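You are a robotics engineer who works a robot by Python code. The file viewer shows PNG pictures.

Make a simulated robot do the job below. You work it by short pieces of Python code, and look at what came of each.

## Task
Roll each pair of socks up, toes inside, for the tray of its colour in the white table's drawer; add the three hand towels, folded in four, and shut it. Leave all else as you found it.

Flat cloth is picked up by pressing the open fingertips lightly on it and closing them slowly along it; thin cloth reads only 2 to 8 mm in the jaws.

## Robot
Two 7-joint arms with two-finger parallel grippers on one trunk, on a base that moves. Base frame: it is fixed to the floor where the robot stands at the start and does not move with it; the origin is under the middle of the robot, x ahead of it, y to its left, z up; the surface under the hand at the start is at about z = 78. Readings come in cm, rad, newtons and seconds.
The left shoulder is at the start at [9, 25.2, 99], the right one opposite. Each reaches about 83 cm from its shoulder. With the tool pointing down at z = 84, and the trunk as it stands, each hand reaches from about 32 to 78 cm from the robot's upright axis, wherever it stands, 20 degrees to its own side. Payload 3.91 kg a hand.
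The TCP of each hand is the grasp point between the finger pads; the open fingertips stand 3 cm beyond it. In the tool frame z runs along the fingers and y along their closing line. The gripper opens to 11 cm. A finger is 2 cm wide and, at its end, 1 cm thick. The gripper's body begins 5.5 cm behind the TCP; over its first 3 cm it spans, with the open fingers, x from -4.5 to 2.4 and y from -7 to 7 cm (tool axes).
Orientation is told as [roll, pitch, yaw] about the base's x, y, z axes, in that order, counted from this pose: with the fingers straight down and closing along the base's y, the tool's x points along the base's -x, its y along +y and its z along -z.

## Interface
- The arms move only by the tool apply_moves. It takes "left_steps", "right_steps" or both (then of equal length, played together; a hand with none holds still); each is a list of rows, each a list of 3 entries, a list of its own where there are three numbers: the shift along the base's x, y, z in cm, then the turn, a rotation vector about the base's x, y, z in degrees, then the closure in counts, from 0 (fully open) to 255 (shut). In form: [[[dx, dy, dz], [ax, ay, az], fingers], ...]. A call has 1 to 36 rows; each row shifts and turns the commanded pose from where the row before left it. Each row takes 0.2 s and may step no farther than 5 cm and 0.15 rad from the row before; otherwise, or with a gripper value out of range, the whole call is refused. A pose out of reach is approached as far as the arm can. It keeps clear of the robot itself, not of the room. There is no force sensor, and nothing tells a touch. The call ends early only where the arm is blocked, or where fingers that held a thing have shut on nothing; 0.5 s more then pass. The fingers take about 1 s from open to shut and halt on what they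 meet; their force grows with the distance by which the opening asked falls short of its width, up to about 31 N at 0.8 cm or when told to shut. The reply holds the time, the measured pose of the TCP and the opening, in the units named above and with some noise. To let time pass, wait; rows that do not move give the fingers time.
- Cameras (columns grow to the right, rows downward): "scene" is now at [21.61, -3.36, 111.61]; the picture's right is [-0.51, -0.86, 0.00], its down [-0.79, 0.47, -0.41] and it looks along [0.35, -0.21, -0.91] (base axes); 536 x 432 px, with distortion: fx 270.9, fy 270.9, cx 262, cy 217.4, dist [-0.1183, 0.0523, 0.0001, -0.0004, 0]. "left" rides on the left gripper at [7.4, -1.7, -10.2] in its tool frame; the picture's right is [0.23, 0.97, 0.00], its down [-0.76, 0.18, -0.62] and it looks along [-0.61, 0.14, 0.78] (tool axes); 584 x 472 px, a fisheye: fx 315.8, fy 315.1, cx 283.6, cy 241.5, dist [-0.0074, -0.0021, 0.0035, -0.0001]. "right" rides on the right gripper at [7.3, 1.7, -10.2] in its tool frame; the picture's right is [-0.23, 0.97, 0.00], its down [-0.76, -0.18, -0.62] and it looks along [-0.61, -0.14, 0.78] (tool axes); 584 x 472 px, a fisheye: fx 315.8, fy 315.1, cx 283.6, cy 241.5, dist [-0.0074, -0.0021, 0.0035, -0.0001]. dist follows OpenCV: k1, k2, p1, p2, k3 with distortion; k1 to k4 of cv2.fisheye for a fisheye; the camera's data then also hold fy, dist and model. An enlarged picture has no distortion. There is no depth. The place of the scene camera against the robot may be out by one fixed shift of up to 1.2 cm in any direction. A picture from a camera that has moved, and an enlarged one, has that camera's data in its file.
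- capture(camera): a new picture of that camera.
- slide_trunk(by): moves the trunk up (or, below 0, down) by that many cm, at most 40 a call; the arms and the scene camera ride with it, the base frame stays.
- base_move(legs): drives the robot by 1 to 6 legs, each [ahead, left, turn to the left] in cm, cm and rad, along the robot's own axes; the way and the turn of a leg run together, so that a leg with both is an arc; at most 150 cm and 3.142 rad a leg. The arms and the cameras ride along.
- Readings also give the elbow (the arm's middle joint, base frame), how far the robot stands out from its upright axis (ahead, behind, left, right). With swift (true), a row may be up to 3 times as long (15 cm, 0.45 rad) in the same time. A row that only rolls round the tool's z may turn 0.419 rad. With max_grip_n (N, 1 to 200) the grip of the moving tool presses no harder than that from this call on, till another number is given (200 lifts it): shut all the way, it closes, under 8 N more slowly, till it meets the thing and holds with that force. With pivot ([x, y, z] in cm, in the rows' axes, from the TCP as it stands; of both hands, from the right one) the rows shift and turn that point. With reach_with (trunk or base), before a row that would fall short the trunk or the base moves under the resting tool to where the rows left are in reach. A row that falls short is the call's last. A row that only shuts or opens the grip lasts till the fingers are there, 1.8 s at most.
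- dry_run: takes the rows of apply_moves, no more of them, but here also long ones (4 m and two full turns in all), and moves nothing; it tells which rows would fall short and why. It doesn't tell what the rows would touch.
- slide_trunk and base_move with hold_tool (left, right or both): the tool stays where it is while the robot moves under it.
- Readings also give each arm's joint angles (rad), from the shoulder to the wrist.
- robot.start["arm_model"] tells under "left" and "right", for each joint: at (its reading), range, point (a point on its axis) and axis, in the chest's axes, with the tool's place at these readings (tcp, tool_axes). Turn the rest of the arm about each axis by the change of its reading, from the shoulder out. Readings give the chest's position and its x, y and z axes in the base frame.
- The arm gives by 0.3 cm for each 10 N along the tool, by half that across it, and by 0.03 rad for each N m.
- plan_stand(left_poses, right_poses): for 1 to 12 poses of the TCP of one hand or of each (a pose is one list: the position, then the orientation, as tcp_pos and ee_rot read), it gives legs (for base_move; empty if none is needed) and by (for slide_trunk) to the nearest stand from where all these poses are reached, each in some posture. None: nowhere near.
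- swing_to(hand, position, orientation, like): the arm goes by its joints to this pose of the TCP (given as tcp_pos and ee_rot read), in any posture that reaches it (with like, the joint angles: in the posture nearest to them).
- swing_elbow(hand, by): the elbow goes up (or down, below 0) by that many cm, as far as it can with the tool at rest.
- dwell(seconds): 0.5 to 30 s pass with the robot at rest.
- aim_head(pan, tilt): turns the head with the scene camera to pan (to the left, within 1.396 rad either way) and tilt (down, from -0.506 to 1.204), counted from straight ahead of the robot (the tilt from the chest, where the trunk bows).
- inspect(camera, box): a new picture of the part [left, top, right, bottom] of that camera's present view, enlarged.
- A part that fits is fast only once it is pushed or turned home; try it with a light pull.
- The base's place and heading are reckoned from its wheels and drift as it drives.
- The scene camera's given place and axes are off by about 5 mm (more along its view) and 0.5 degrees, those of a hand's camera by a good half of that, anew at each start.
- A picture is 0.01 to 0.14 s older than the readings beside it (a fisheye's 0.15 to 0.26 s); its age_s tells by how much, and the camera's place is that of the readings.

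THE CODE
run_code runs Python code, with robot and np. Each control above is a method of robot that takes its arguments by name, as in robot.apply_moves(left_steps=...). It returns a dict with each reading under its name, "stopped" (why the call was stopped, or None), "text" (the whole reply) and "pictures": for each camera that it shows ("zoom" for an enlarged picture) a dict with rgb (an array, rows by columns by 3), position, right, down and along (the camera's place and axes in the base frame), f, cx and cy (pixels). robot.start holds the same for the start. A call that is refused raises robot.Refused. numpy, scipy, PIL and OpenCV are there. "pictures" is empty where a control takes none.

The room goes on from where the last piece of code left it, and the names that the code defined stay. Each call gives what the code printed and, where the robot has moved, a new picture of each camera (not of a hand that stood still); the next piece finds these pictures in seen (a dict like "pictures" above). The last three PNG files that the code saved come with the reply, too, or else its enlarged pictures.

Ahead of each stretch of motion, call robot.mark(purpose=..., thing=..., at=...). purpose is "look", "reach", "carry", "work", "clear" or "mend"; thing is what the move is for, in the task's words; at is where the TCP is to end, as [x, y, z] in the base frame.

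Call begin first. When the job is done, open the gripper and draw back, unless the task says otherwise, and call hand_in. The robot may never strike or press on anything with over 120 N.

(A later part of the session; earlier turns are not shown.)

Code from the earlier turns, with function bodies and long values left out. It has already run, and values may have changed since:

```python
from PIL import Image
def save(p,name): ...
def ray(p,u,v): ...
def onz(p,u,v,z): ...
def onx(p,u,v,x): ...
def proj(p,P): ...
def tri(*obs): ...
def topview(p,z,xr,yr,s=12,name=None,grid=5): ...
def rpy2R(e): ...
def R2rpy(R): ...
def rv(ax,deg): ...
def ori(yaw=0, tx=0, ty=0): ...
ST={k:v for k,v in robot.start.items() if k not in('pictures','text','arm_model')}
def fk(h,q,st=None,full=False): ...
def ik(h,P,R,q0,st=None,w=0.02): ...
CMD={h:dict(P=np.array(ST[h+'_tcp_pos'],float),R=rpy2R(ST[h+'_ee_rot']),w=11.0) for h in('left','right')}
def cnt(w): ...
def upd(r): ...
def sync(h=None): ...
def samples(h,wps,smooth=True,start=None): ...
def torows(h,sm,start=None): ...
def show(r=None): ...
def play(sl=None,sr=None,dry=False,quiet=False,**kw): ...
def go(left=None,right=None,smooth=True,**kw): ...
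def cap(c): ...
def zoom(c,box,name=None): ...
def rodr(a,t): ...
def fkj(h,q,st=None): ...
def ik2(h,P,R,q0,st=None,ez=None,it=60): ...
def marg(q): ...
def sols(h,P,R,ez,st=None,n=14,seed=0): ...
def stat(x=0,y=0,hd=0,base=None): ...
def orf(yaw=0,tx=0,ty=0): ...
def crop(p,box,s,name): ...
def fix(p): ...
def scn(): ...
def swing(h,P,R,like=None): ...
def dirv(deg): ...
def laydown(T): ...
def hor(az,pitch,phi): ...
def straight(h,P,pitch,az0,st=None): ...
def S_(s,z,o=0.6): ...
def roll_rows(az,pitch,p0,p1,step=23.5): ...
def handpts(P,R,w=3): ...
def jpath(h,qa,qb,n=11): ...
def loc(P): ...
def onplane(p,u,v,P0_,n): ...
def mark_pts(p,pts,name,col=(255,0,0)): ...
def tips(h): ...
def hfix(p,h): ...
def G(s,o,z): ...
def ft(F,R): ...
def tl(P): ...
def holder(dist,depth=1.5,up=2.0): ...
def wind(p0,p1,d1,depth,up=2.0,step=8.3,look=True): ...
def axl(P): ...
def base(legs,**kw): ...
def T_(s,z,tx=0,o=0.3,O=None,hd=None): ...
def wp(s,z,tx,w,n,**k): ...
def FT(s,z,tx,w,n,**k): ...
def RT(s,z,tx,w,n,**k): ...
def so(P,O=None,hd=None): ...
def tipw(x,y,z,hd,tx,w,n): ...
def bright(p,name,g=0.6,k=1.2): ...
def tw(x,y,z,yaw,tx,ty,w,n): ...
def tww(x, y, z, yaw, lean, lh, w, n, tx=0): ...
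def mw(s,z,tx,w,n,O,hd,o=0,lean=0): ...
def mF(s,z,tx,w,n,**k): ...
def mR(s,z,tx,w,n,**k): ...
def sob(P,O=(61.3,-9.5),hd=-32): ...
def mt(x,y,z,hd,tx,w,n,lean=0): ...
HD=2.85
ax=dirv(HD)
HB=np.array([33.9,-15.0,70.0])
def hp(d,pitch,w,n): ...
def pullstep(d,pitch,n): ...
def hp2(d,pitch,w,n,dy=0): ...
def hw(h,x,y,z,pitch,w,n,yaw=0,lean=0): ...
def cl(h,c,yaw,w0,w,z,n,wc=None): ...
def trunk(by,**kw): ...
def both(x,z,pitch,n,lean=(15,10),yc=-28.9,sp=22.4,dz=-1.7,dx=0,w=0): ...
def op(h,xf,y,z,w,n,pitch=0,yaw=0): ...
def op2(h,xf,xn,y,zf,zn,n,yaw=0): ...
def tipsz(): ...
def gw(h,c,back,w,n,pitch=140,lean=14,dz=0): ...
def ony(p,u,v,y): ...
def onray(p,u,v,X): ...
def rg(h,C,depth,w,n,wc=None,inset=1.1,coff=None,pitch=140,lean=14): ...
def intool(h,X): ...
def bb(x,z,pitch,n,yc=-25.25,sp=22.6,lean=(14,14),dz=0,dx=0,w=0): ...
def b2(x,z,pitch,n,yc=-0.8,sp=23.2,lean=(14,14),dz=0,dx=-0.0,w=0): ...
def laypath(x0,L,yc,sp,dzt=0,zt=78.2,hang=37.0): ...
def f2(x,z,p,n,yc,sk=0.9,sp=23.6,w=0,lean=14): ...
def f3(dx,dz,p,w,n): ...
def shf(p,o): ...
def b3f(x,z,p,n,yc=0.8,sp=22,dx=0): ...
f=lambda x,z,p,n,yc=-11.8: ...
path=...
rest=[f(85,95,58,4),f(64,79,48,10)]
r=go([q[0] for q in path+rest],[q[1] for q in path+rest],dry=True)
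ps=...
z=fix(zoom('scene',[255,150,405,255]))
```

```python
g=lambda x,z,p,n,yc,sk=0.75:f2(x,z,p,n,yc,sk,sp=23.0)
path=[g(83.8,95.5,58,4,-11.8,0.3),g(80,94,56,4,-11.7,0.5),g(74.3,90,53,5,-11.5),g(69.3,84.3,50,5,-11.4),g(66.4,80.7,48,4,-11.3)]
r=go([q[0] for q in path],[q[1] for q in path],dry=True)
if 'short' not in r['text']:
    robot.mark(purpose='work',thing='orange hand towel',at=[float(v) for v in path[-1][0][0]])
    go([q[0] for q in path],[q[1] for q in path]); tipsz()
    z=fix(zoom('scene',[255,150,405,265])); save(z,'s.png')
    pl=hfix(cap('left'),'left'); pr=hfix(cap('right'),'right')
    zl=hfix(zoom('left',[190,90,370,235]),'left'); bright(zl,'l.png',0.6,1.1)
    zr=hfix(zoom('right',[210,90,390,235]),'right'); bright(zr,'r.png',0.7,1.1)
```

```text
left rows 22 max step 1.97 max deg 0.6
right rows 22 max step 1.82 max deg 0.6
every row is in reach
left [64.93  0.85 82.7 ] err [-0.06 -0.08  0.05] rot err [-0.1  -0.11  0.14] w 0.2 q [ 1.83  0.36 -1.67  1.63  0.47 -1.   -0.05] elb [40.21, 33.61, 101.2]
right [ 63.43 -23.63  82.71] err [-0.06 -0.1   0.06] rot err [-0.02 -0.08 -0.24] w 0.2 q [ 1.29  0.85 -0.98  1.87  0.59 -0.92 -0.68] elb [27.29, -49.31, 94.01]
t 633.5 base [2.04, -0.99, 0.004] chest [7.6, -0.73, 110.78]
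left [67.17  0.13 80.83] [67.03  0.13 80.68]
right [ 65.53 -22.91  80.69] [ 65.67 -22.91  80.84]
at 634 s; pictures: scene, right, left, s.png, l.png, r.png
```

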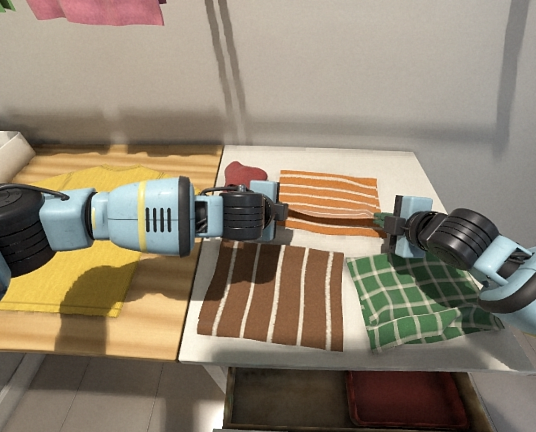

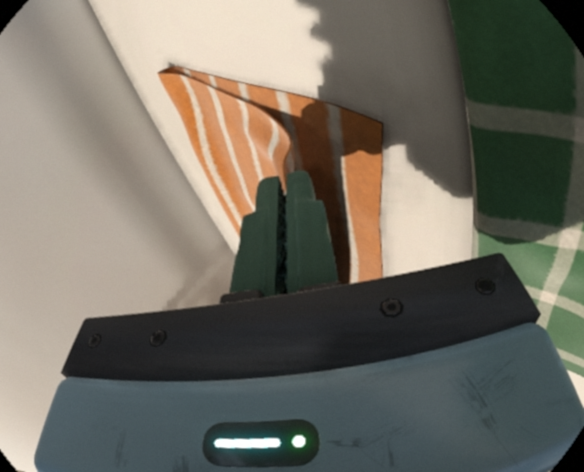

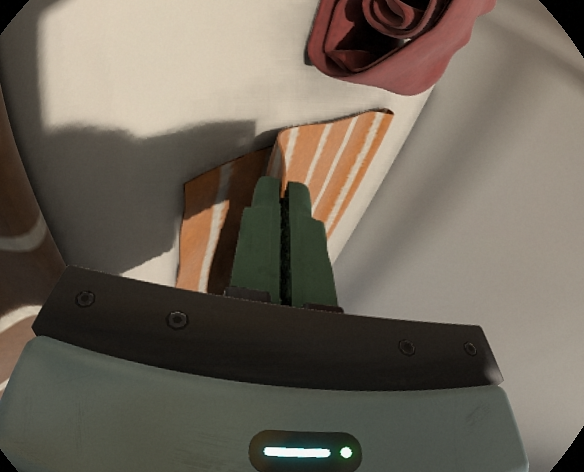

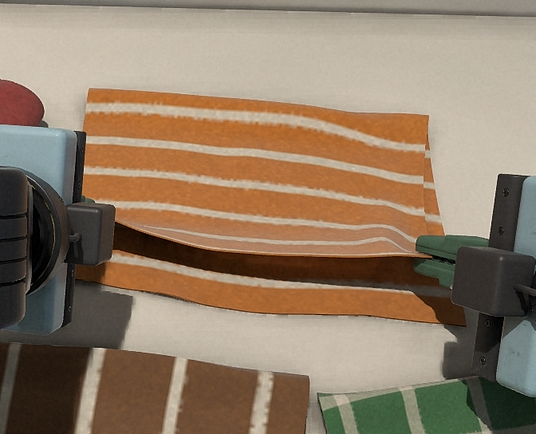

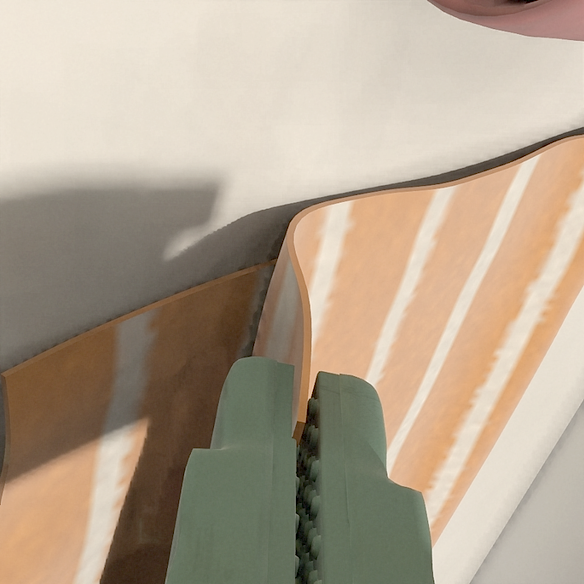

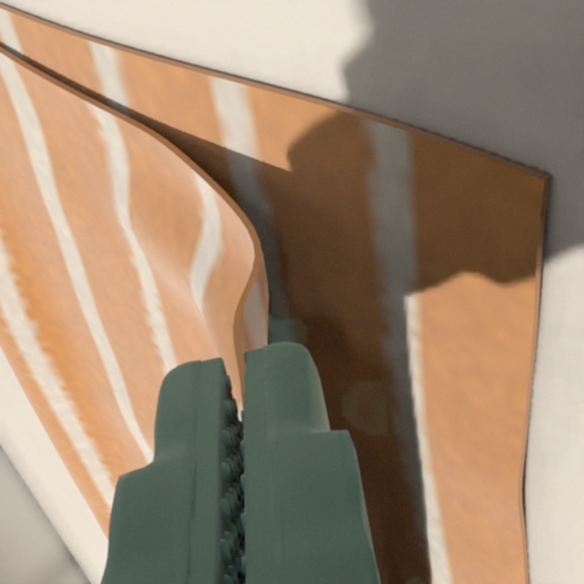

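```python
print('L low corner',onz(pl,185,183,78.4).round(2),' low edge',onz(zl,150,305,78.4).round(2),onz(zl,260,264,78.4).round(2))
print('L top edge at stripes',[onz(zl,u,v,zz).round(1) for u,v,zz in [(340,202,79.2),(443,187,78.6),(530,156,78.6)]])
print('R low corner',onz(zr,549,177,77.9).round(2),' low edge',[onz(zr,u,v,77.9).round(1) for u,v in [(390,120),(230,77),(103,42)]])
print('R top edge at stripes',[onz(zr,u,v,zz).round(1) for u,v,zz in [(197,172,78.9),(100,105,78.2),(3,52,78.1)]])
topview(z,78.5,(58,86),(-30,8),s=24,name='t.png');
```

```text
L low corner [63.23  1.41 78.4 ]  low edge [65.77  1.54 78.4 ] [68.13  1.46 78.4 ]
L top edge at stripes [array([68.7,  3. , 79.2]), array([72.8,  1.7, 78.6]), array([75.9,  1.6, 78.6])]
R low corner [ 61.91 -26.39  77.9 ]  low edge [array([ 64.4, -26.6,  77.9]), array([ 67.5, -26.6,  77.9]), array([ 70.6, -26.7,  77.9])]
R top edge at stripes [array([ 67.6, -25.6,  78.9]), array([ 70.9, -25.6,  78.2]), array([ 73.9, -26.1,  78.1])]
at 634 s; pictures: t.png
```

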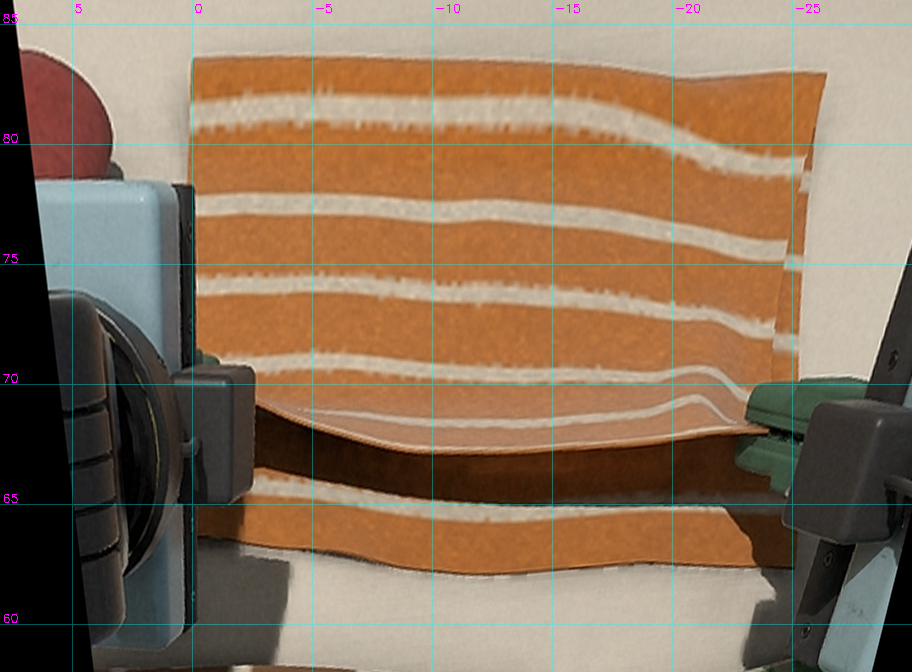

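```python
def f3(dx,dz,p,w,n):
    return hw('left',66.5+dx,-1.05,79.15+dz,p,w,n,0,12),hw('right',64.6+dx,-24.0,78.75+dz,p,w,n,0,12)
a=[f3(0.3,0.7,41,0,3),f3(0,0,39,0,2)]
b=[f3(0.3,0.55,39,1.6,3),f3(-1.0,1.8,39,2.2,3),f3(-2.0,6,39,2.6,3)]
robot.mark(purpose='work',thing='orange hand towel',at=[float(v) for v in a[-1][0][0]])
go([q[0] for q in a],[q[1] for q in a],quiet=True)
robot.mark(purpose='clear',thing='orange hand towel',at=[float(v) for v in b[-1][0][0]])
go([q[0] for q in b],[q[1] for q in b])
pl=hfix(cap('left'),'left'); pr=hfix(cap('right'),'right')
```

```text
left [62.61 -0.54 87.41] err [-0.04 -0.11 -0.02] rot err [ 0.04  0.14 -0.09] w 2.48 q [ 1.94  0.33 -1.62  1.67  0.77 -1.16 -0.13] elb [41.33, 32.59, 104.91]
right [ 60.79 -24.67  87.1 ] err [ 0.04 -0.05  0.07] rot err [-0.21  0.17 -0.18] w 2.59 q [ 1.41  0.9  -0.95  1.96  0.82 -1.17 -0.7 ] elb [27.99, -50.5, 96.91]
t 637.2 base [2.04, -0.99, 0.004] chest [7.57, -0.75, 110.86]
at 637 s; pictures: scene, right, left
```

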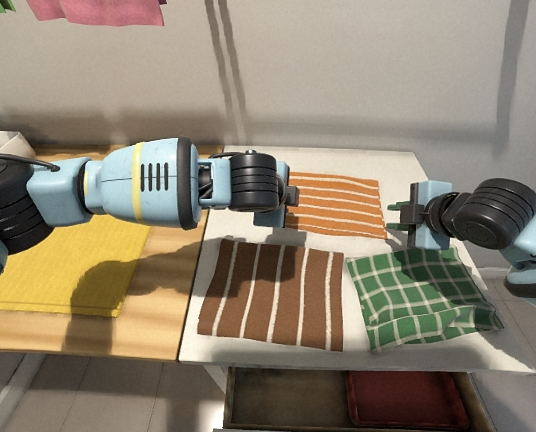

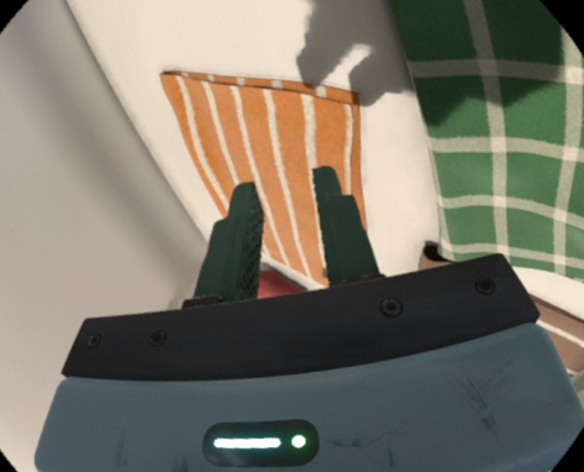

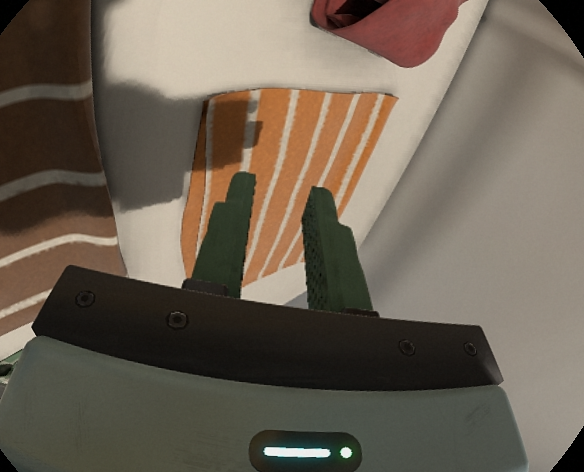

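```python
topview(ps,80.0,(64,88),(-4,20),s=28,name='t.png',grid=2);
zl=hfix(zoom('left',[280,0,520,120]),'left'); bright(zl,'l.png',0.7,1.1)
for nm,(u,v) in dict(nearL=(441,398),nearR=(512,405)).items(): print(nm,onz(ps,u/2,v/2,78.3).round(1))
```

```text
nearL [70.7 14.3 78.3]
nearR [70.4  5.3 78.3]
at 637 s; pictures: t.png, l.png
```

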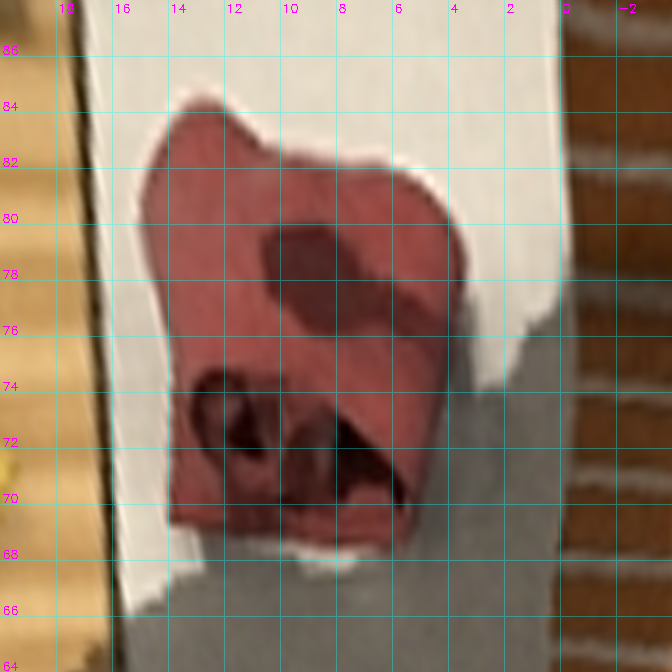

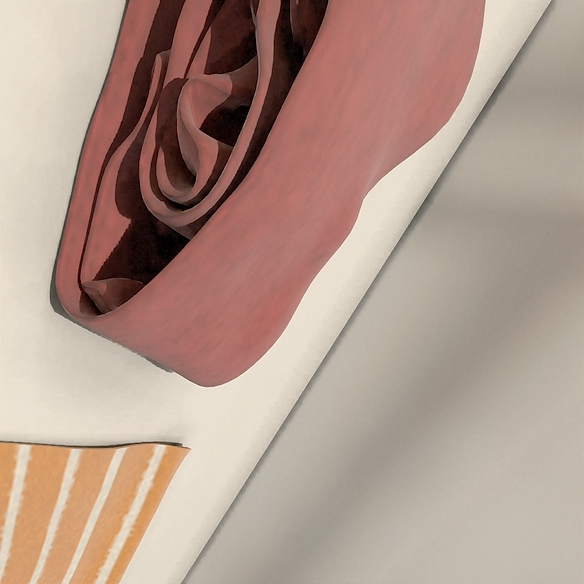

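```python
Lp=[tw(67,4,89,-50,0,30,7,7),tw(73.5,9.9,87.5,-2,0,26,11,8)]
Rp=[hw('right',57,-24,90,42,3,7,0,8),hw('right',52,-24,90,45,3,8,0,4)]
r=go(Lp+[tw(76.5,9.9,78.4,-2,0,25,11,5)],Rp+[(None,None,None,5)],dry=True)
if 'short' not in r['text']:
    robot.mark(purpose='reach',thing='red pair of socks',at=[float(v) for v in Lp[-1][0]])
    go(Lp,Rp); tipsz()
    pl=hfix(cap('left'),'left'); bright(pl,'l.png',0.7,1.1)
```

```text
left rows 20 max step 2.52 max deg 7.65
right rows 20 max step 1.41 max deg 0.71
every row is in reach
left [72.09  9.83 90.2 ] err [-0.1  -0.12  0.  ] rot err [ 0.    0.1  -0.01] w 11.0 q [ 1.94  0.3  -1.37  1.19  1.04 -1.35  0.85] elb [41.61, 31.49, 105.2]
right [ 49.91 -24.31  92.18] err [ 0.03 -0.1   0.06] rot err [ 0.15 -0.01  0.27] w 2.9 q [ 1.39  1.05 -0.95  2.45  0.63 -1.47 -0.38] elb [24.92, -53.49, 98.89]
t 640.6 base [2.04, -0.99, 0.004] chest [7.61, -0.72, 110.73]
left [73.59 15.28 87.5 ] [73.21  4.29 87.5 ]
right [ 51.   -24.09  89.04] [ 53.05 -24.08  91.09]
at 641 s; pictures: scene, right, left, l.png
```

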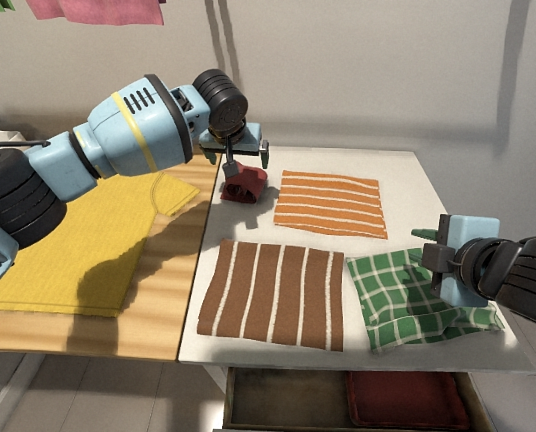

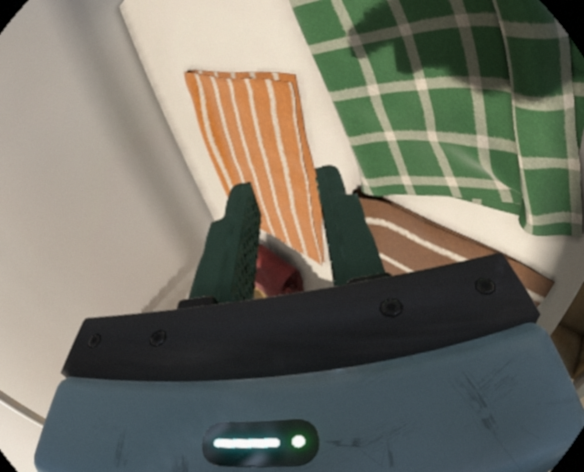

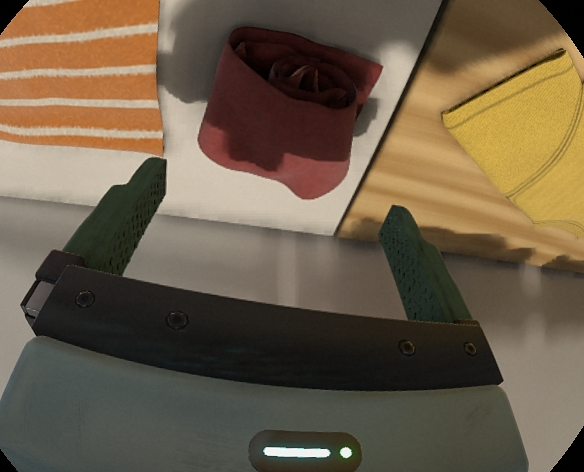

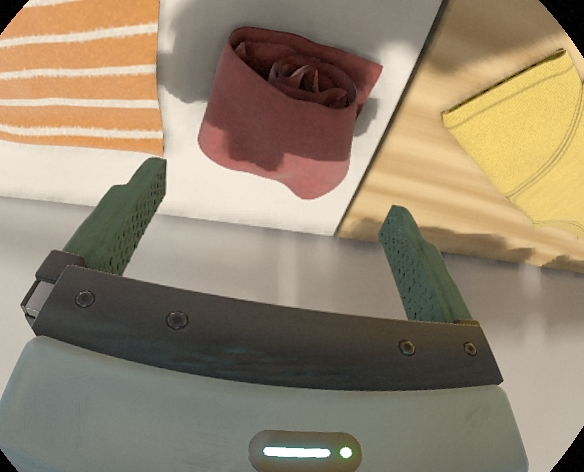

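```python
zl=hfix(zoom('left',[180,10,400,220]),'left'); bright(zl,'l.png',0.6,1.15)
t1=topview(zl,78.6,(66,86),(0,20),s=28,grid=2); t2=topview(zl,80.6,(66,86),(0,20),s=28,grid=2)
bright(np.hstack([t1,t2]),'t.png',0.7,1.1)
```

```text
at 641 s; pictures: l.png, t.png
```

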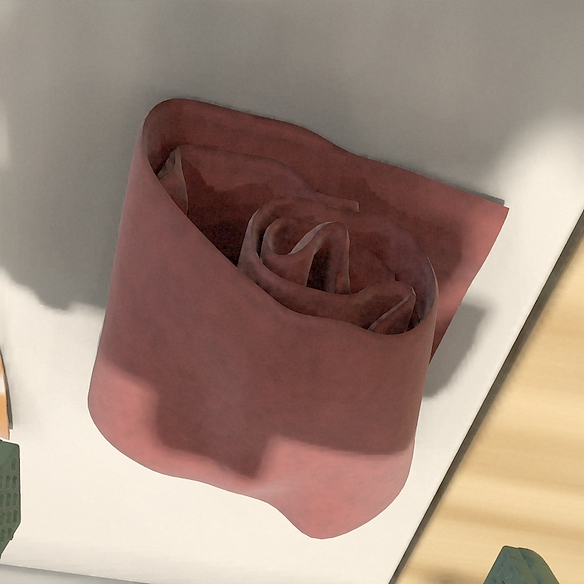

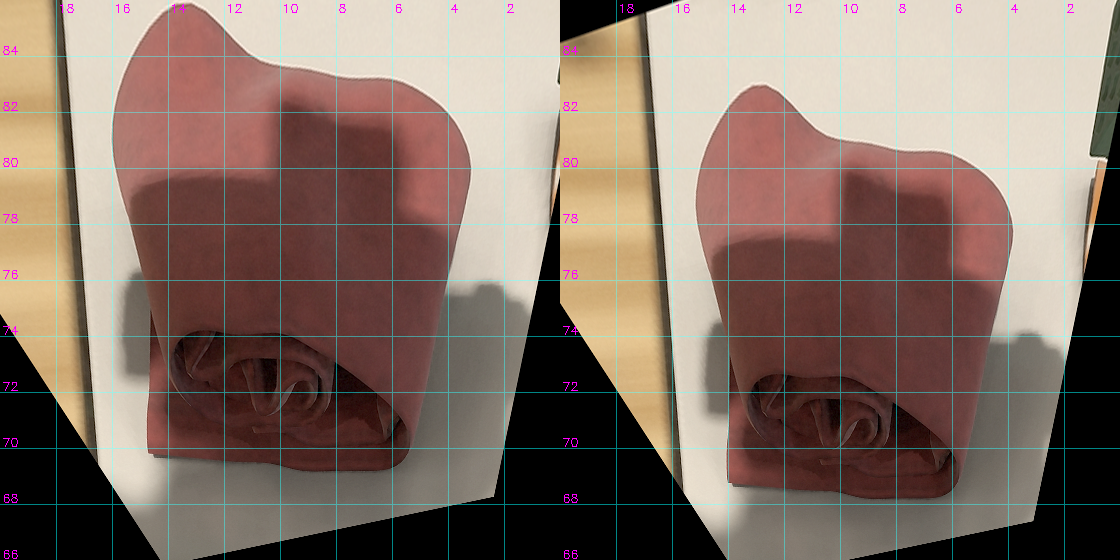

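```python
robot.mark(purpose='reach',thing='red pair of socks',at=[74.4,9.7,81.3])
trunk(-12,hold_tool='both'); CMD['left']['w']=11; CMD['right']['w']=3; show()
Lp=[tw(74.6,9.7,83.5,-1,0,16,11,4),tw(75.0,9.7,78.35,-1,0,12,11,6)]
r=go(Lp,None,dry=True)
if 'short' not in r['text']:
    go(Lp,None); tipsz()
    zl=hfix(zoom('left',[100,0,480,300]),'left'); bright(zl,'l.png',0.6,1.15)
```

```text
trunk None [9.67, -0.74, 99.7] [0.8035, 0.0021, -0.5953] [72.0, 32.0, 41.0, 59.0] [-24.2, 27.2]
left [72.11  9.88 90.4 ] err [0. 0. 0.] rot err [0. 0. 0.] w 11.0 q [ 2.21  0.32 -1.28  1.26  1.13 -1.55  0.85] elb [43.67, 32.2, 99.3]
right [ 49.9  -24.25  92.27] err [0. 0. 0.] rot err [0. 0. 0.] w 2.9 q [ 1.76  0.99 -0.76  2.49  0.99 -1.74 -0.4 ] elb [30.51, -52.48, 91.79]
t 642.9 base [2.04, -0.99, 0.004] chest [9.67, -0.74, 99.7]
left rows 10 max step 1.18 max deg 2.52
every row is in reach
left [74.36  9.66 81.2 ] err [-0.02 -0.05 -0.08] rot err [-0.23 -0.26 -0.02] w 11.0 q [ 2.11  0.14 -1.28  0.84  1.19 -1.54  0.64] elb [44.49, 26.39, 96.19]
right [ 49.95 -24.28  92.19] err [ 0.05 -0.03 -0.08] rot err [0. 0. 0.] w 2.9 q [ 1.76  0.99 -0.76  2.49  0.99 -1.74 -0.4 ] elb [30.39, -52.49, 91.71]
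t 645.1 base [2.04, -0.99, 0.004] chest [9.67, -0.75, 99.71]
left [75.09 15.14 78.25] [74.9   4.14 78.29]
right [ 51.04 -24.07  89.05] [ 53.09 -24.06  91.1 ]
at 645 s; pictures: scene, left, l.png
```

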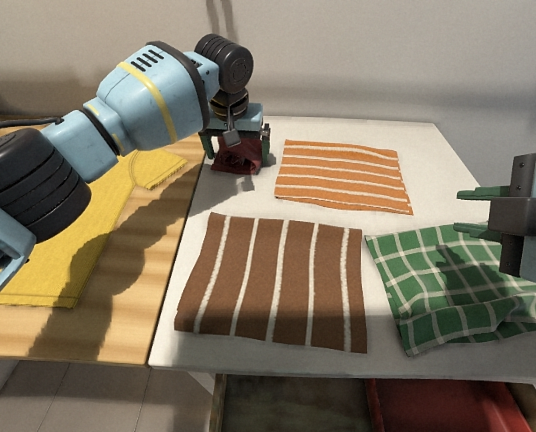

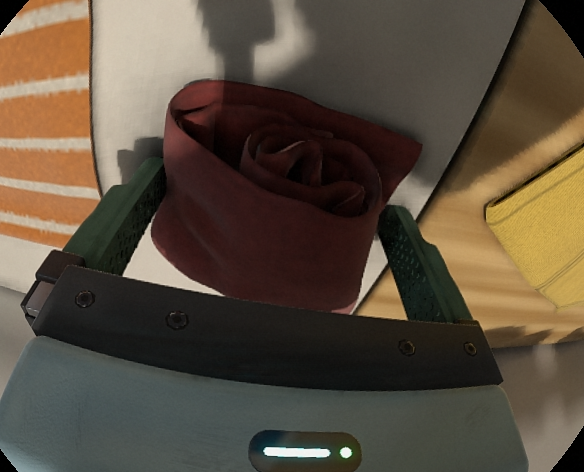

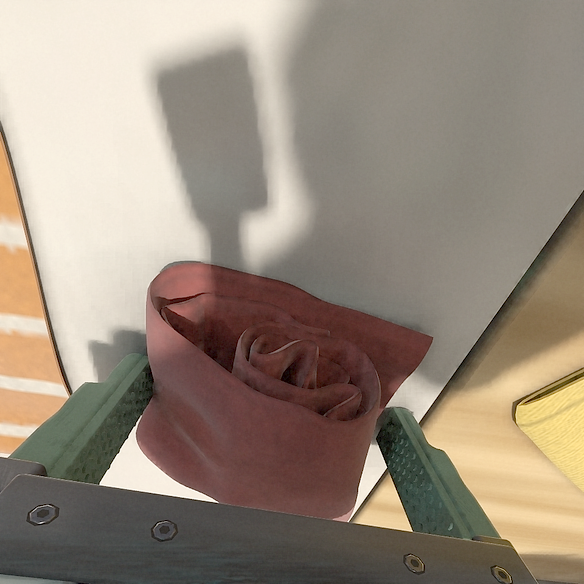

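```python
robot.mark(purpose='reach',thing='red pair of socks',at=[74.4,9.7,81.1])
go([tw(75.0,9.75,78.2,-1,0,12,10.6,1),tw(75.0,9.9,78.2,-1,0,12,4.5,9)],None,smooth=False,max_grip_n=6); tipsz()
zl=hfix(zoom('left',[130,20,450,300]),'left'); bright(zl,'l.png',0.6,1.15)
z=fix(zoom('scene',[185,100,295,190])); bright(z,'s.png',0.7,1.1)
```

```text
left [74.41 10.15 81.16] err [0.03 0.24 0.03] rot err [ 0.11 -0.32  0.34] w 4.39 q [ 2.11  0.14 -1.27  0.84  1.18 -1.54  0.64] elb [44.51, 26.51, 96.11]
right [ 49.93 -24.24  92.21] err [ 0.03  0.01 -0.06] rot err [0. 0. 0.] w 2.9 q [ 1.76  0.99 -0.76  2.49  0.99 -1.74 -0.4 ] elb [30.39, -52.49, 91.71]
t 651.2 base [2.04, -0.98, 0.006] chest [9.64, -0.71, 99.71]
left [75.08 12.34 78.23] [75.02  7.95 78.22]
right [ 51.02 -24.03  89.07] [ 53.07 -24.02  91.12]
at 652 s; pictures: scene, left, l.png, s.png
```

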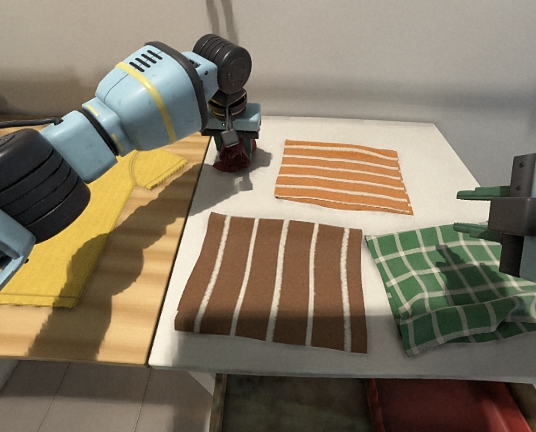

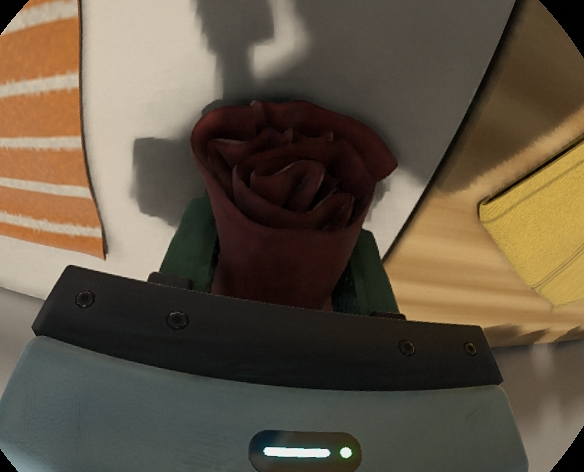

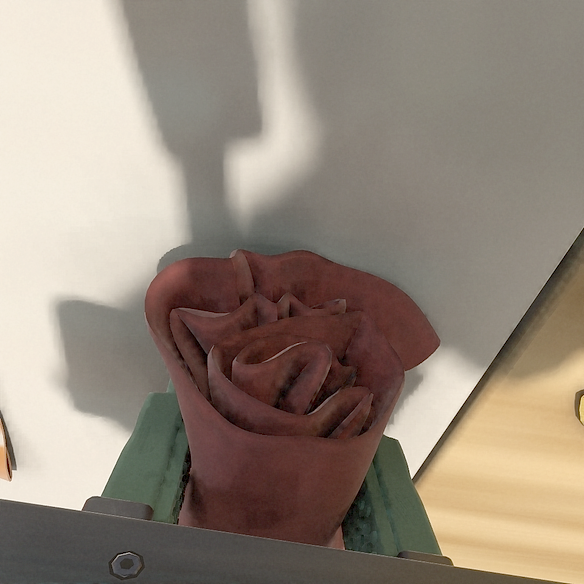

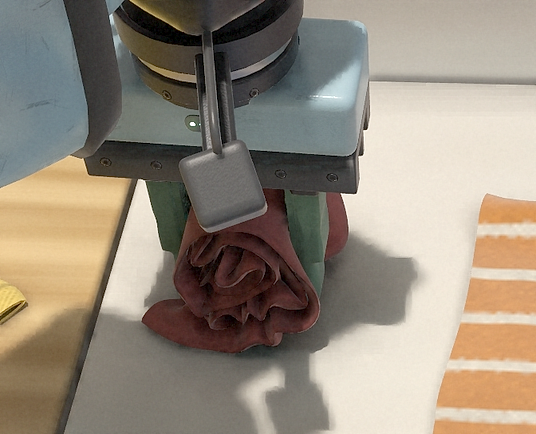

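```python
go([tw(75.0,9.9,78.25,-1,0,12,2.3,4)],None,smooth=False,max_grip_n=6,quiet=True); print(ST['left_gripper_width'])
robot.mark(purpose='carry',thing='red pair of socks',at=[70,8,89])
go([tw(74.5,9.8,80.5,-1,0,12,2.3,3),tw(71.5,8.5,86,-1,0,12,2.3,4)],None); tipsz()
zl=hfix(zoom('left',[130,20,450,300]),'left'); bright(zl,'l.png',0.6,1.15)
z=fix(zoom('scene',[175,75,305,190])); bright(z,'s.png',0.7,1.1)
```

```text
STOPPED stopped in row 3 (left hand): the held thing left the tool; the commanded pose is now the measured one
t: 654.1
left_tcp_pos: [74.36, 10.01, 81.17]
left_ee_rot: [0.004, -0.214, -0.014]
left_gripper_width: 2.83
left_joint angles: [2.108, 0.145, -1.272, 0.845, 1.175, -1.546, 0.641]
left_elbow: [44.51, 26.51, 96.11]
right_tcp_pos: [49.95, -24.28, 92.18]
right_ee_rot: [-0.787, -0.049, 1.623]
right_gripper_width: 2.9
right_joint angles: [1.756, 0.988, -0.759, 2.494, 0.99, -1.74, -0.4]
right_elbow: [30.39, -52.49, 91.71]
left joints allow a turn about the tool's z of: [3.665, -2.443]
trunk travel left (down, up): [-24.4, 27.0]
robot x, y, heading: [2.04, -0.99, 0.004]
stands out: [76.0, 32.0, 35.0, 59.0]
chest position: [9.67, -0.75, 99.7]
chest axes: [[0.8035, 0.002, -0.5953], [-0.0024, 1.0, 0.0], [0.5953, 0.0014, 0.8035]]
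head pan, tilt: [0.099, 0.852]
stopped in row 3 (left hand): the held thing left the tool; the commanded pose is now the measured one
left [74.36 10.01 81.17] err [-0.02  0.1  -0.01] rot err [ 0.22 -0.26  0.25] w 2.83 q [ 2.11  0.14 -1.27  0.84  1.18 -1.55  0.64] elb [44.51, 26.51, 96.11]
right [ 49.95 -24.28  92.18] err [ 0.05 -0.03 -0.09] rot err [0. 0. 0.] w 2.9 q [ 1.76  0.99 -0.76  2.49  0.99 -1.74 -0.4 ] elb [30.39, -52.49, 91.71]
t 654.1 base [2.04, -0.99, 0.004] chest [9.67, -0.75, 99.7]
Traceback (most recent call last):
  File "code260", line 1, in <module>
    go([tw(75.0,9.9,78.25,-1,0,12,2.3,4)],None,smooth=False,max_grip_n=6,quiet=True); print(ST['left_gripper_width'])
    ~~^^^^^^^^^^^^^^^^^^^^^^^^^^^^^^^^^^^^^^^^^^^^^^^^^^^^^^^^^^^^^^^^^^^^^^^^^^^^^^
  File "code8", line 56, in go
    return play(samples('left',left,smooth) if left else None,samples('right',right,smooth) if right else None,**kw)
  File "code8", line 51, in play
    print('STOPPED',r['stopped']);print(r['text']);show();sync();raise RuntimeError('stopped')
                                                                 ^^^^^^^^^^^^^^^^^^^^^^^^^^^^^
RuntimeError: stopped
at 654 s; pictures: scene, left
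```

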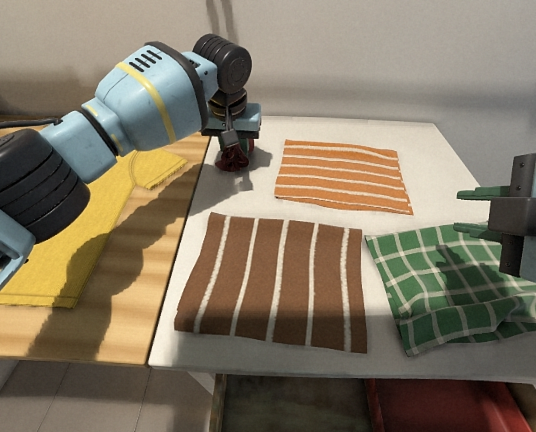

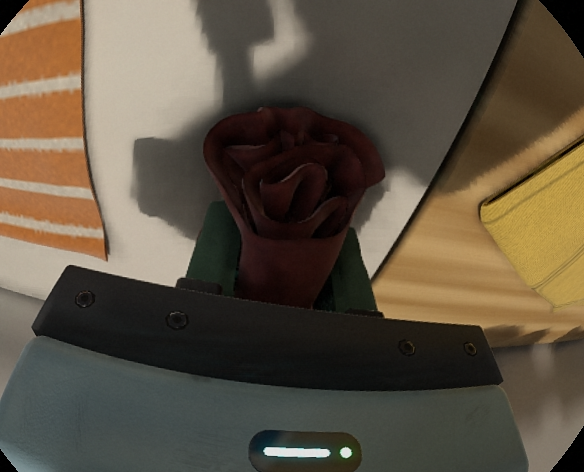

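```python
CMD['left']['w']=2.83
go([tw(75.0,9.9,78.3,-1,0,12,2.2,2),tw(75.0,9.9,78.4,-1,0,12,2.2,2)],None,smooth=False,max_grip_n=6,quiet=True); print(ST['left_gripper_width'])
robot.mark(purpose='carry',thing='red pair of socks',at=[70,8,89])
go([tw(74.5,9.8,80.5,-1,0,12,2.2,3),tw(71.5,8.5,86,-1,0,12,2.2,4)],None); tipsz()
zl=hfix(zoom('left',[130,20,450,300]),'left'); bright(zl,'l.png',0.6,1.15)
z=fix(zoom('scene',[175,75,305,190])); bright(z,'s.png',0.7,1.1)
```

```text
2.81
left [70.94  8.5  88.91] err [ 0.06 -0.01 -0.02] rot err [0.   0.14 0.2 ] w 2.81 q [ 2.19  0.18 -1.21  1.03  1.21 -1.72  0.76] elb [44.5, 27.81, 98.98]
right [ 49.96 -24.27  92.17] err [ 0.01  0.01 -0.01] rot err [-0.    0.06  0.  ] w 2.9 q [ 1.76  0.99 -0.76  2.49  0.99 -1.74 -0.4 ] elb [30.39, -52.49, 91.71]
t 660.4 base [2.04, -0.99, 0.004] chest [9.68, -0.74, 99.7]
left [71.58  9.9  85.97] [71.54  7.09 85.97]
right [ 51.05 -24.06  89.03] [ 53.1  -24.05  91.08]
at 661 s; pictures: scene, left, l.png, s.png
```

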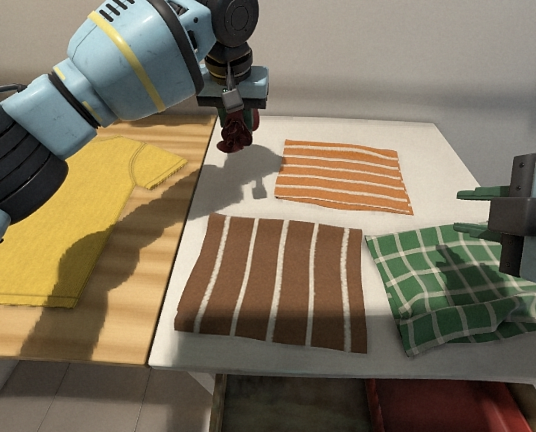

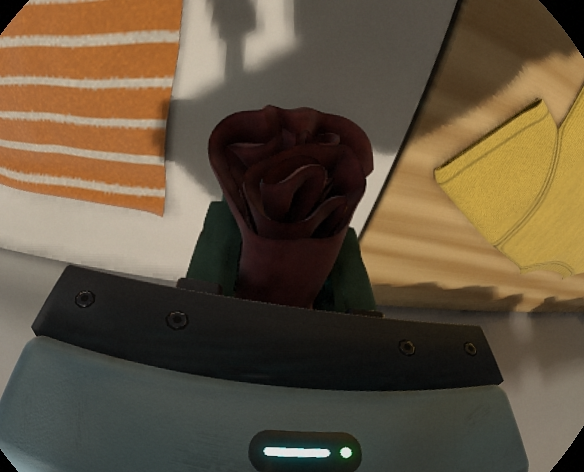

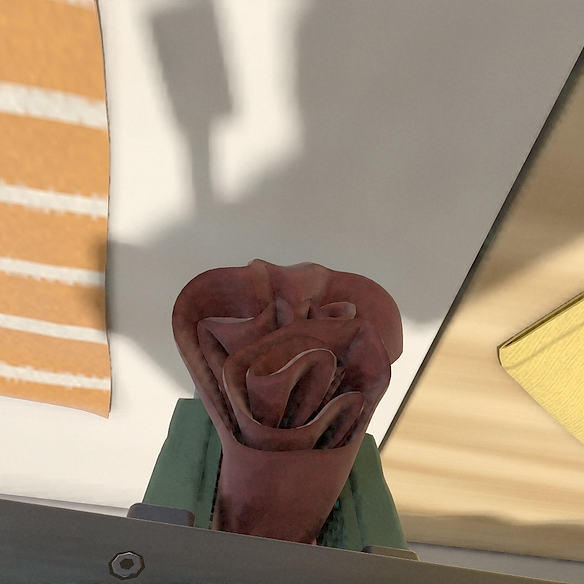

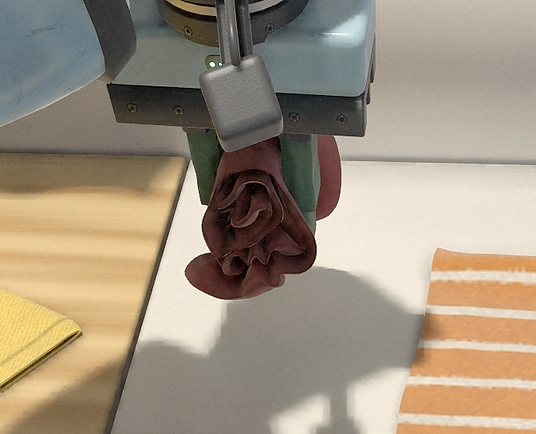

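```python
def vdry(L,Rr,bx,by,dzt=0):
    b=ST['robot x, y, heading']; s=np.array([b[0]-bx,b[1]-by,-dzt])
    a={}
    for h,W in (('left',L),('right',Rr)):
        if W: a[h+'_steps']=torows(h,[(p+s,R,w) for p,R,w,n in W])
    try: return robot.dry_run(**a)['text']
    except robot.Refused as e: return 'REFUSED '+str(e)
def hpr(d,pitch,w,n,dy=0):
    R=hor(HD,pitch,-90); return (HB-d*ax-1.4*R[:,2]+dy*dirv(HD+90),R,w,n)
for by in (-6,-10,-15):
    Rr=[hpr(20,40,3,1),hpr(12.7,40,3,1),hpr(21,48,0,1),hpr(29.5,56,0,1)]
    L=[tw(45,5,90,-1,0,12,2.2,1)]*4
    print('handle',by,vdry(L,Rr,-24.8,by))
    L=[tw(35,-5,90,0,0,12,2.2,1),tw(21,-26,80,3,0,10,2.2,1),tw(21,-26,66.5,3,0,10,2.2,1)]
    Rr=[hw('right',15,-45,90,40,3,1)]*3
    print('roll',by,vdry(L,Rr,-24.8,by))
```

```text
handle -6 right hand would fall short: row 1, 2, 3, 4 (row 1: joint 4 at its end (1 is at the shoulder); short by 26.1 cm and 0.105 rad; the last pose is in reach with the trunk moved by 10.0 cm; with reach_with the robot looks for a place from which the rows are in reach)
roll -6 left hand would fall short: row 2, 3 (row 2: the arm would meet the robot's body; short by 6.1 cm and 0.017 rad; no clear posture reaches the last pose from here; it does with the base -7.1 cm ahead and -7.1 to the left; it does with the tool turned by [-0.262, -0.017, -0.052] rad about the base axes; with reach_with the robot looks for a place from which the rows are in reach)
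right hand would fall short: row 1, 2, 3 (row 1: joint 4 at its end (1 is at the shoulder); short by 17.3 cm and 0.105 rad; the last pose is in reach with the trunk moved by -10.0 cm; with reach_with the robot looks for a place from which the rows are in reach)
handle -10 right hand would fall short: row 1, 2, 3, 4 (row 1: joint 4 at its end (1 is at the shoulder); short by 28.1 cm and 0.105 rad; the last pose is in reach with the trunk moved by 5.0 cm; with reach_with the robot looks for a place from which the rows are in reach)
roll -10 right hand would fall short: row 1, 2, 3 (row 1: joint 4 at its end (1 is at the shoulder); short by 14.3 cm and 0.105 rad; the last pose is in reach with the trunk moved by -15.0 cm; with reach_with the robot looks for a place from which the rows are in reach)
handle -15 right hand would fall short: row 1, 2, 3, 4 (row 1: joint 4 at its end (1 is at the shoulder); short by 31.3 cm and 0.105 rad; another posture of the arm reaches the last pose; with reach_with the robot looks for a place from which the rows are in reach)
roll -15 right hand would fall short: row 1, 2, 3 (row 1: joint 4 at its end (1 is at the shoulder); short by 11.2 cm and 0.087 rad; the last pose is in reach with the trunk moved by -15.0 cm; with reach_with the robot looks for a place from which the rows are in reach)
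at 665 s; pictures: scene
```

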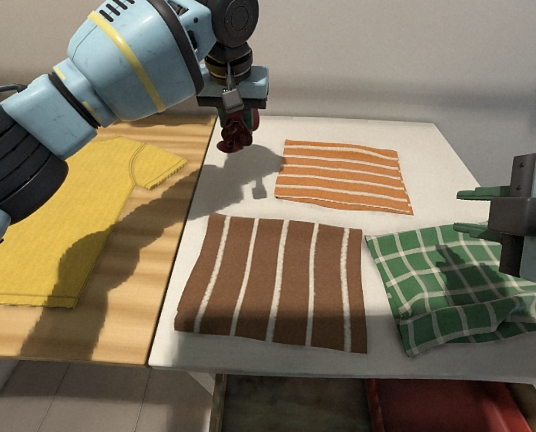

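```python
def sw(h,q):
    P,R,pts=fk(h,q,full=True); return np.linalg.norm(pts[5]-pts[1]), np.linalg.norm(P-pts[5])
for q4 in (0.035,0.3,0.5,0.8,2.4,2.51):
    q=list(ST['left_joint angles']); q[3]=q4; print(q4,np.round(sw('left',q),1))
def dsw(h,wp_,bx,by,cz=99.7,cx=7.63):
    P,R,_,_=wp_; W=P-19.0*R[:,2]; S=np.array([bx+cx+1.6,by+(25.2 if h=='left' else -25.2),cz-1.2]); return round(float(np.linalg.norm(W-S)),1)
for bx in (-25,-21,-18,-14):
    by=-15
    print(bx,'brown far L',[dsw('left',tw(55.3,-0.5,78.3,0,0,p,4,1),bx,by) for p in (0,10,20,30)],'near R',[dsw('right',tw(41.5,-1,78.3,0,0,p,4,1),bx,by) for p in (15,25,35)],
      'green far R',[dsw('right',tw(56.5,-28,78.3,10,0,p,4,1),bx,by) for p in (0,10,20,30)],
      'lay near R',dsw('right',tw(16,-6,70,0,0,20,4,1),bx,by),'lay near L',dsw('left',tw(16,-6,70,0,0,20,4,1),bx,by),dsw('left',tw(16,3,80,0,0,20,4,1),bx,by),
      'orange near',[dsw('left',tw(66,-12,78.3,0,0,p,4,1),bx,by) for p in (30,45)])
```

```text
0.035 [64.1 19. ]
0.3 [64.2 19. ]
0.5 [63.5 19. ]
0.8 [61.3 19. ]
2.4 [28.9 19. ]
2.51 [25.7 19. ]
-25 brown far L [71.9, 68.1, 64.4, 61.0] near R [64.8, 62.0, 59.5] green far R [73.3, 69.5, 65.8, 62.3] lay near R 42.6 lay near L 30.2 25.4 orange near [74.2, 70.0]
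-21 brown far L [67.9, 64.2, 60.5, 57.1] near R [61.7, 58.9, 56.5] green far R [69.4, 65.5, 61.8, 58.4] lay near R 40.5 lay near L 27.1 21.6 orange near [70.4, 66.2]
-18 brown far L [65.0, 61.2, 57.6, 54.2] near R [59.4, 56.7, 54.4] green far R [66.4, 62.6, 58.9, 55.4] lay near R 39.1 lay near L 24.9 18.8 orange near [67.5, 63.4]
-14 brown far L [61.0, 57.3, 53.6, 50.2] near R [56.4, 53.9, 51.7] green far R [62.5, 58.7, 55.0, 51.5] lay near R 37.5 lay near L 22.3 15.2 orange near [63.8, 59.7]
at 665 s; pictures: none, as the robot has not moved
```

```python
robot.mark(purpose='carry',thing='red pair of socks',at=[42.4,-5.5,89])
w_=CMD['left']['w']
base([[-28.6,-13.9,0]]); show()
ps=scn()
Image.fromarray(ps['rgb']).resize((1072,864),Image.BICUBIC).save('s.png')
pr=hfix(cap('right'),'right')
print(CMD['left']['w'],CMD['right']['w'])
```

```text
base None [-26.76, -14.93, 0.002] [72.0, 32.0, 36.0, 59.0]
left [41.51 -5.65 89.17] err [0. 0. 0.] rot err [0. 0. 0.] w 2.81 q [ 2.19  0.18 -1.21  1.03  1.21 -1.72  0.76] elb [15.3, 13.79, 99.0]
right [ 20.45 -38.41  92.31] err [0. 0. 0.] rot err [0. 0. 0.] w 2.9 q [ 1.76  0.99 -0.76  2.5   0.99 -1.74 -0.4 ] elb [1.2, -66.6, 91.71]
t 675.7 base [-26.76, -14.93, 0.002] chest [-19.78, -14.9, 99.73]
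2.2 3
at 677 s; pictures: scene, right, left, s.png
```

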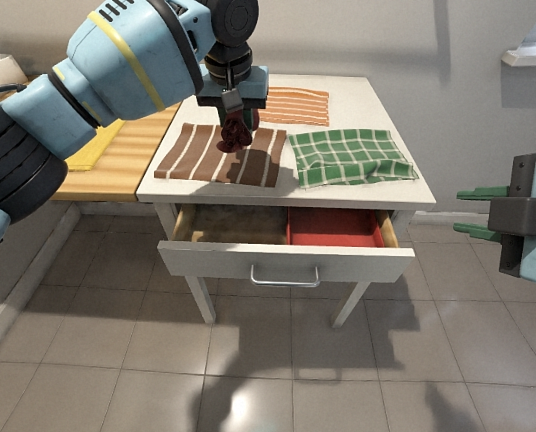

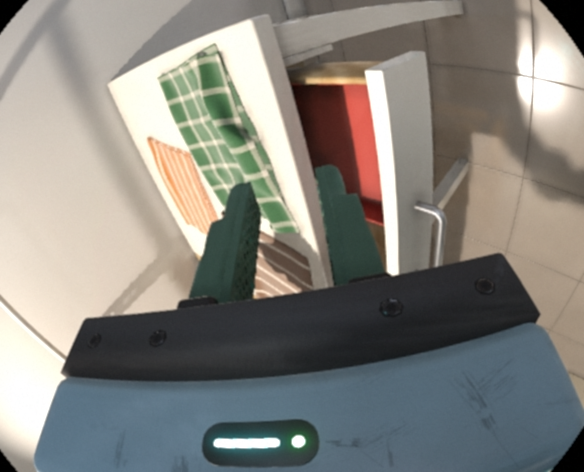

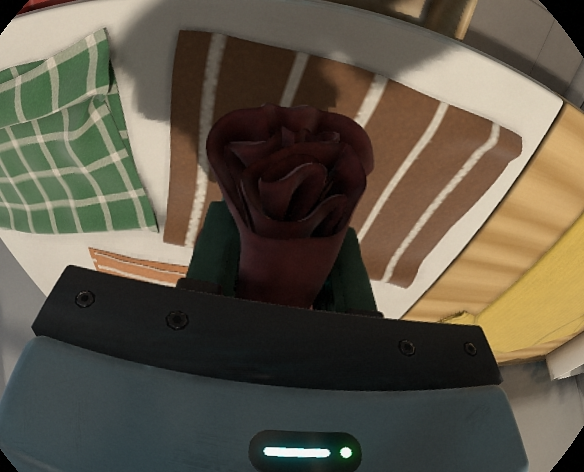

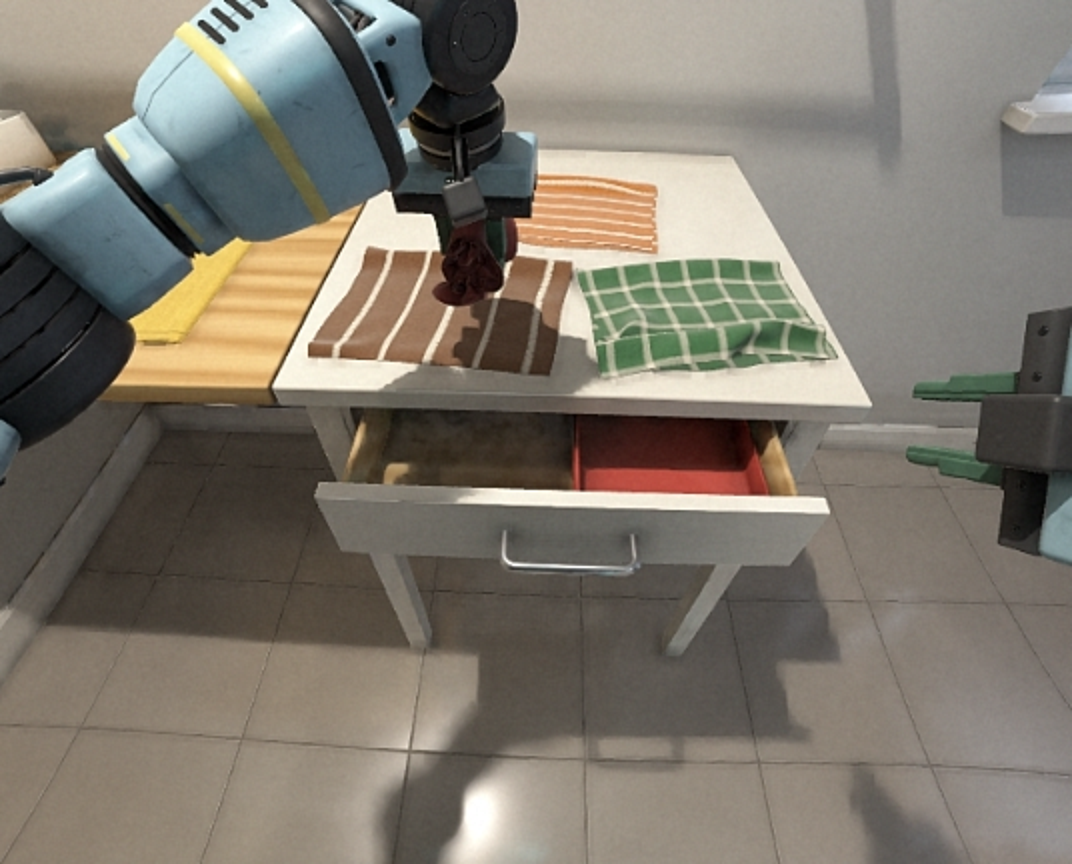

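```python
show()
for nm,(u,v),zz in [('tFL',(273,388),78.15),('tFR',(871,405),78.15),('dL',(316,497),74.6),('dR',(829,513),74.6),('barL',(512,567),70),('barR',(628,571),70),('barM',(570,569),70)]:
    print(nm,onz(ps,u/2,v/2,zz).round(2))
print('postR',tri((ps,633/2,535/2),(pr,417,206)))
print('panel top right front corner',tri((ps,829/2,513/2),(pr,382,70)))
zr=hfix(zoom('right',[370,170,480,280]),'right'); bright(zr,'r.png',0.9,1.0)
zs=fix(zoom('scene',[235,240,335,310])); save(zs,'s.png')
print(HB,HD)
```

```text
left [41.51 -5.65 89.17] err [0. 0. 0.] rot err [0. 0. 0.] w 2.81 q [ 2.19  0.18 -1.21  1.03  1.21 -1.72  0.76] elb [15.3, 13.79, 99.0]
right [ 20.45 -38.41  92.31] err [0. 0. 0.] rot err [0. 0. 0.] w 2.9 q [ 1.76  0.99 -0.76  2.5   0.99 -1.74 -0.4 ] elb [1.2, -66.6, 91.71]
t 675.7 base [-26.76, -14.93, 0.002] chest [-19.78, -14.9, 99.73]
tFL [33.33 13.34 78.15]
tFR [ 37.01 -44.72  78.15]
dL [23.63  6.36 74.6 ]
dR [ 26.45 -39.22  74.6 ]
barL [ 21.12 -11.49  70.  ]
barR [ 21.73 -21.85  70.  ]
barM [ 21.44 -16.66  70.  ]
postR (array([ 25.25, -22.43,  69.81]), [0.32, 0.32])
panel top right front corner (array([ 26.57, -39.57,  73.96]), [0.27, 0.27])
[ 33.9 -15.   70. ] 2.85
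at 680 s; pictures: r.png, s.png
```

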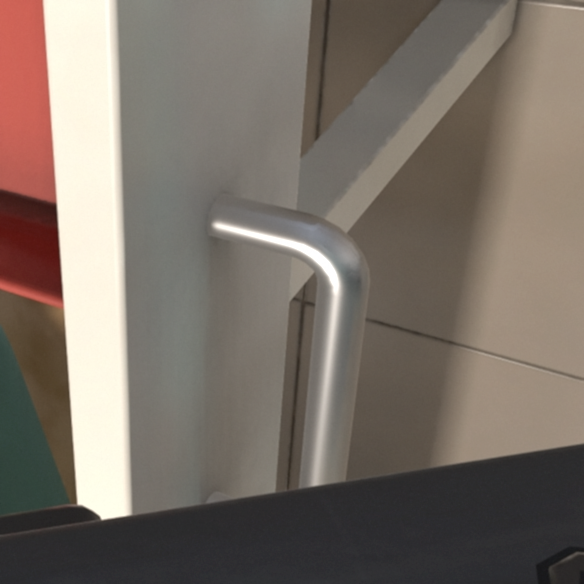

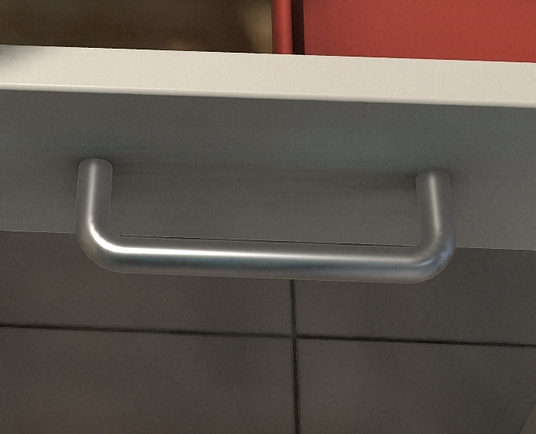

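```python
print(tri((zs,426,255),(zr,330,252)), tri((zs,433,180),(zr,220,217)))
print([onz(zr,u,v,69.7).round(2) for u,v in [(340,310),(325,480)]],[onz(zs,u,v,69.7).round(2) for u,v in [(140,254),(265,258),(390,263)]])
```

```text
(array([ 22.22, -22.21,  69.54]), [0.17, 0.17]) (array([ 25.07, -22.5 ,  69.73]), [0.16, 0.16])
[array([ 21.51, -20.63,  69.7 ]), array([ 21.07, -14.03,  69.7 ])] [array([ 21.36, -12.46,  69.7 ]), array([ 21.64, -16.71,  69.7 ]), array([ 21.89, -20.94,  69.7 ])]
at 680 s; pictures: none, as the robot has not moved
```

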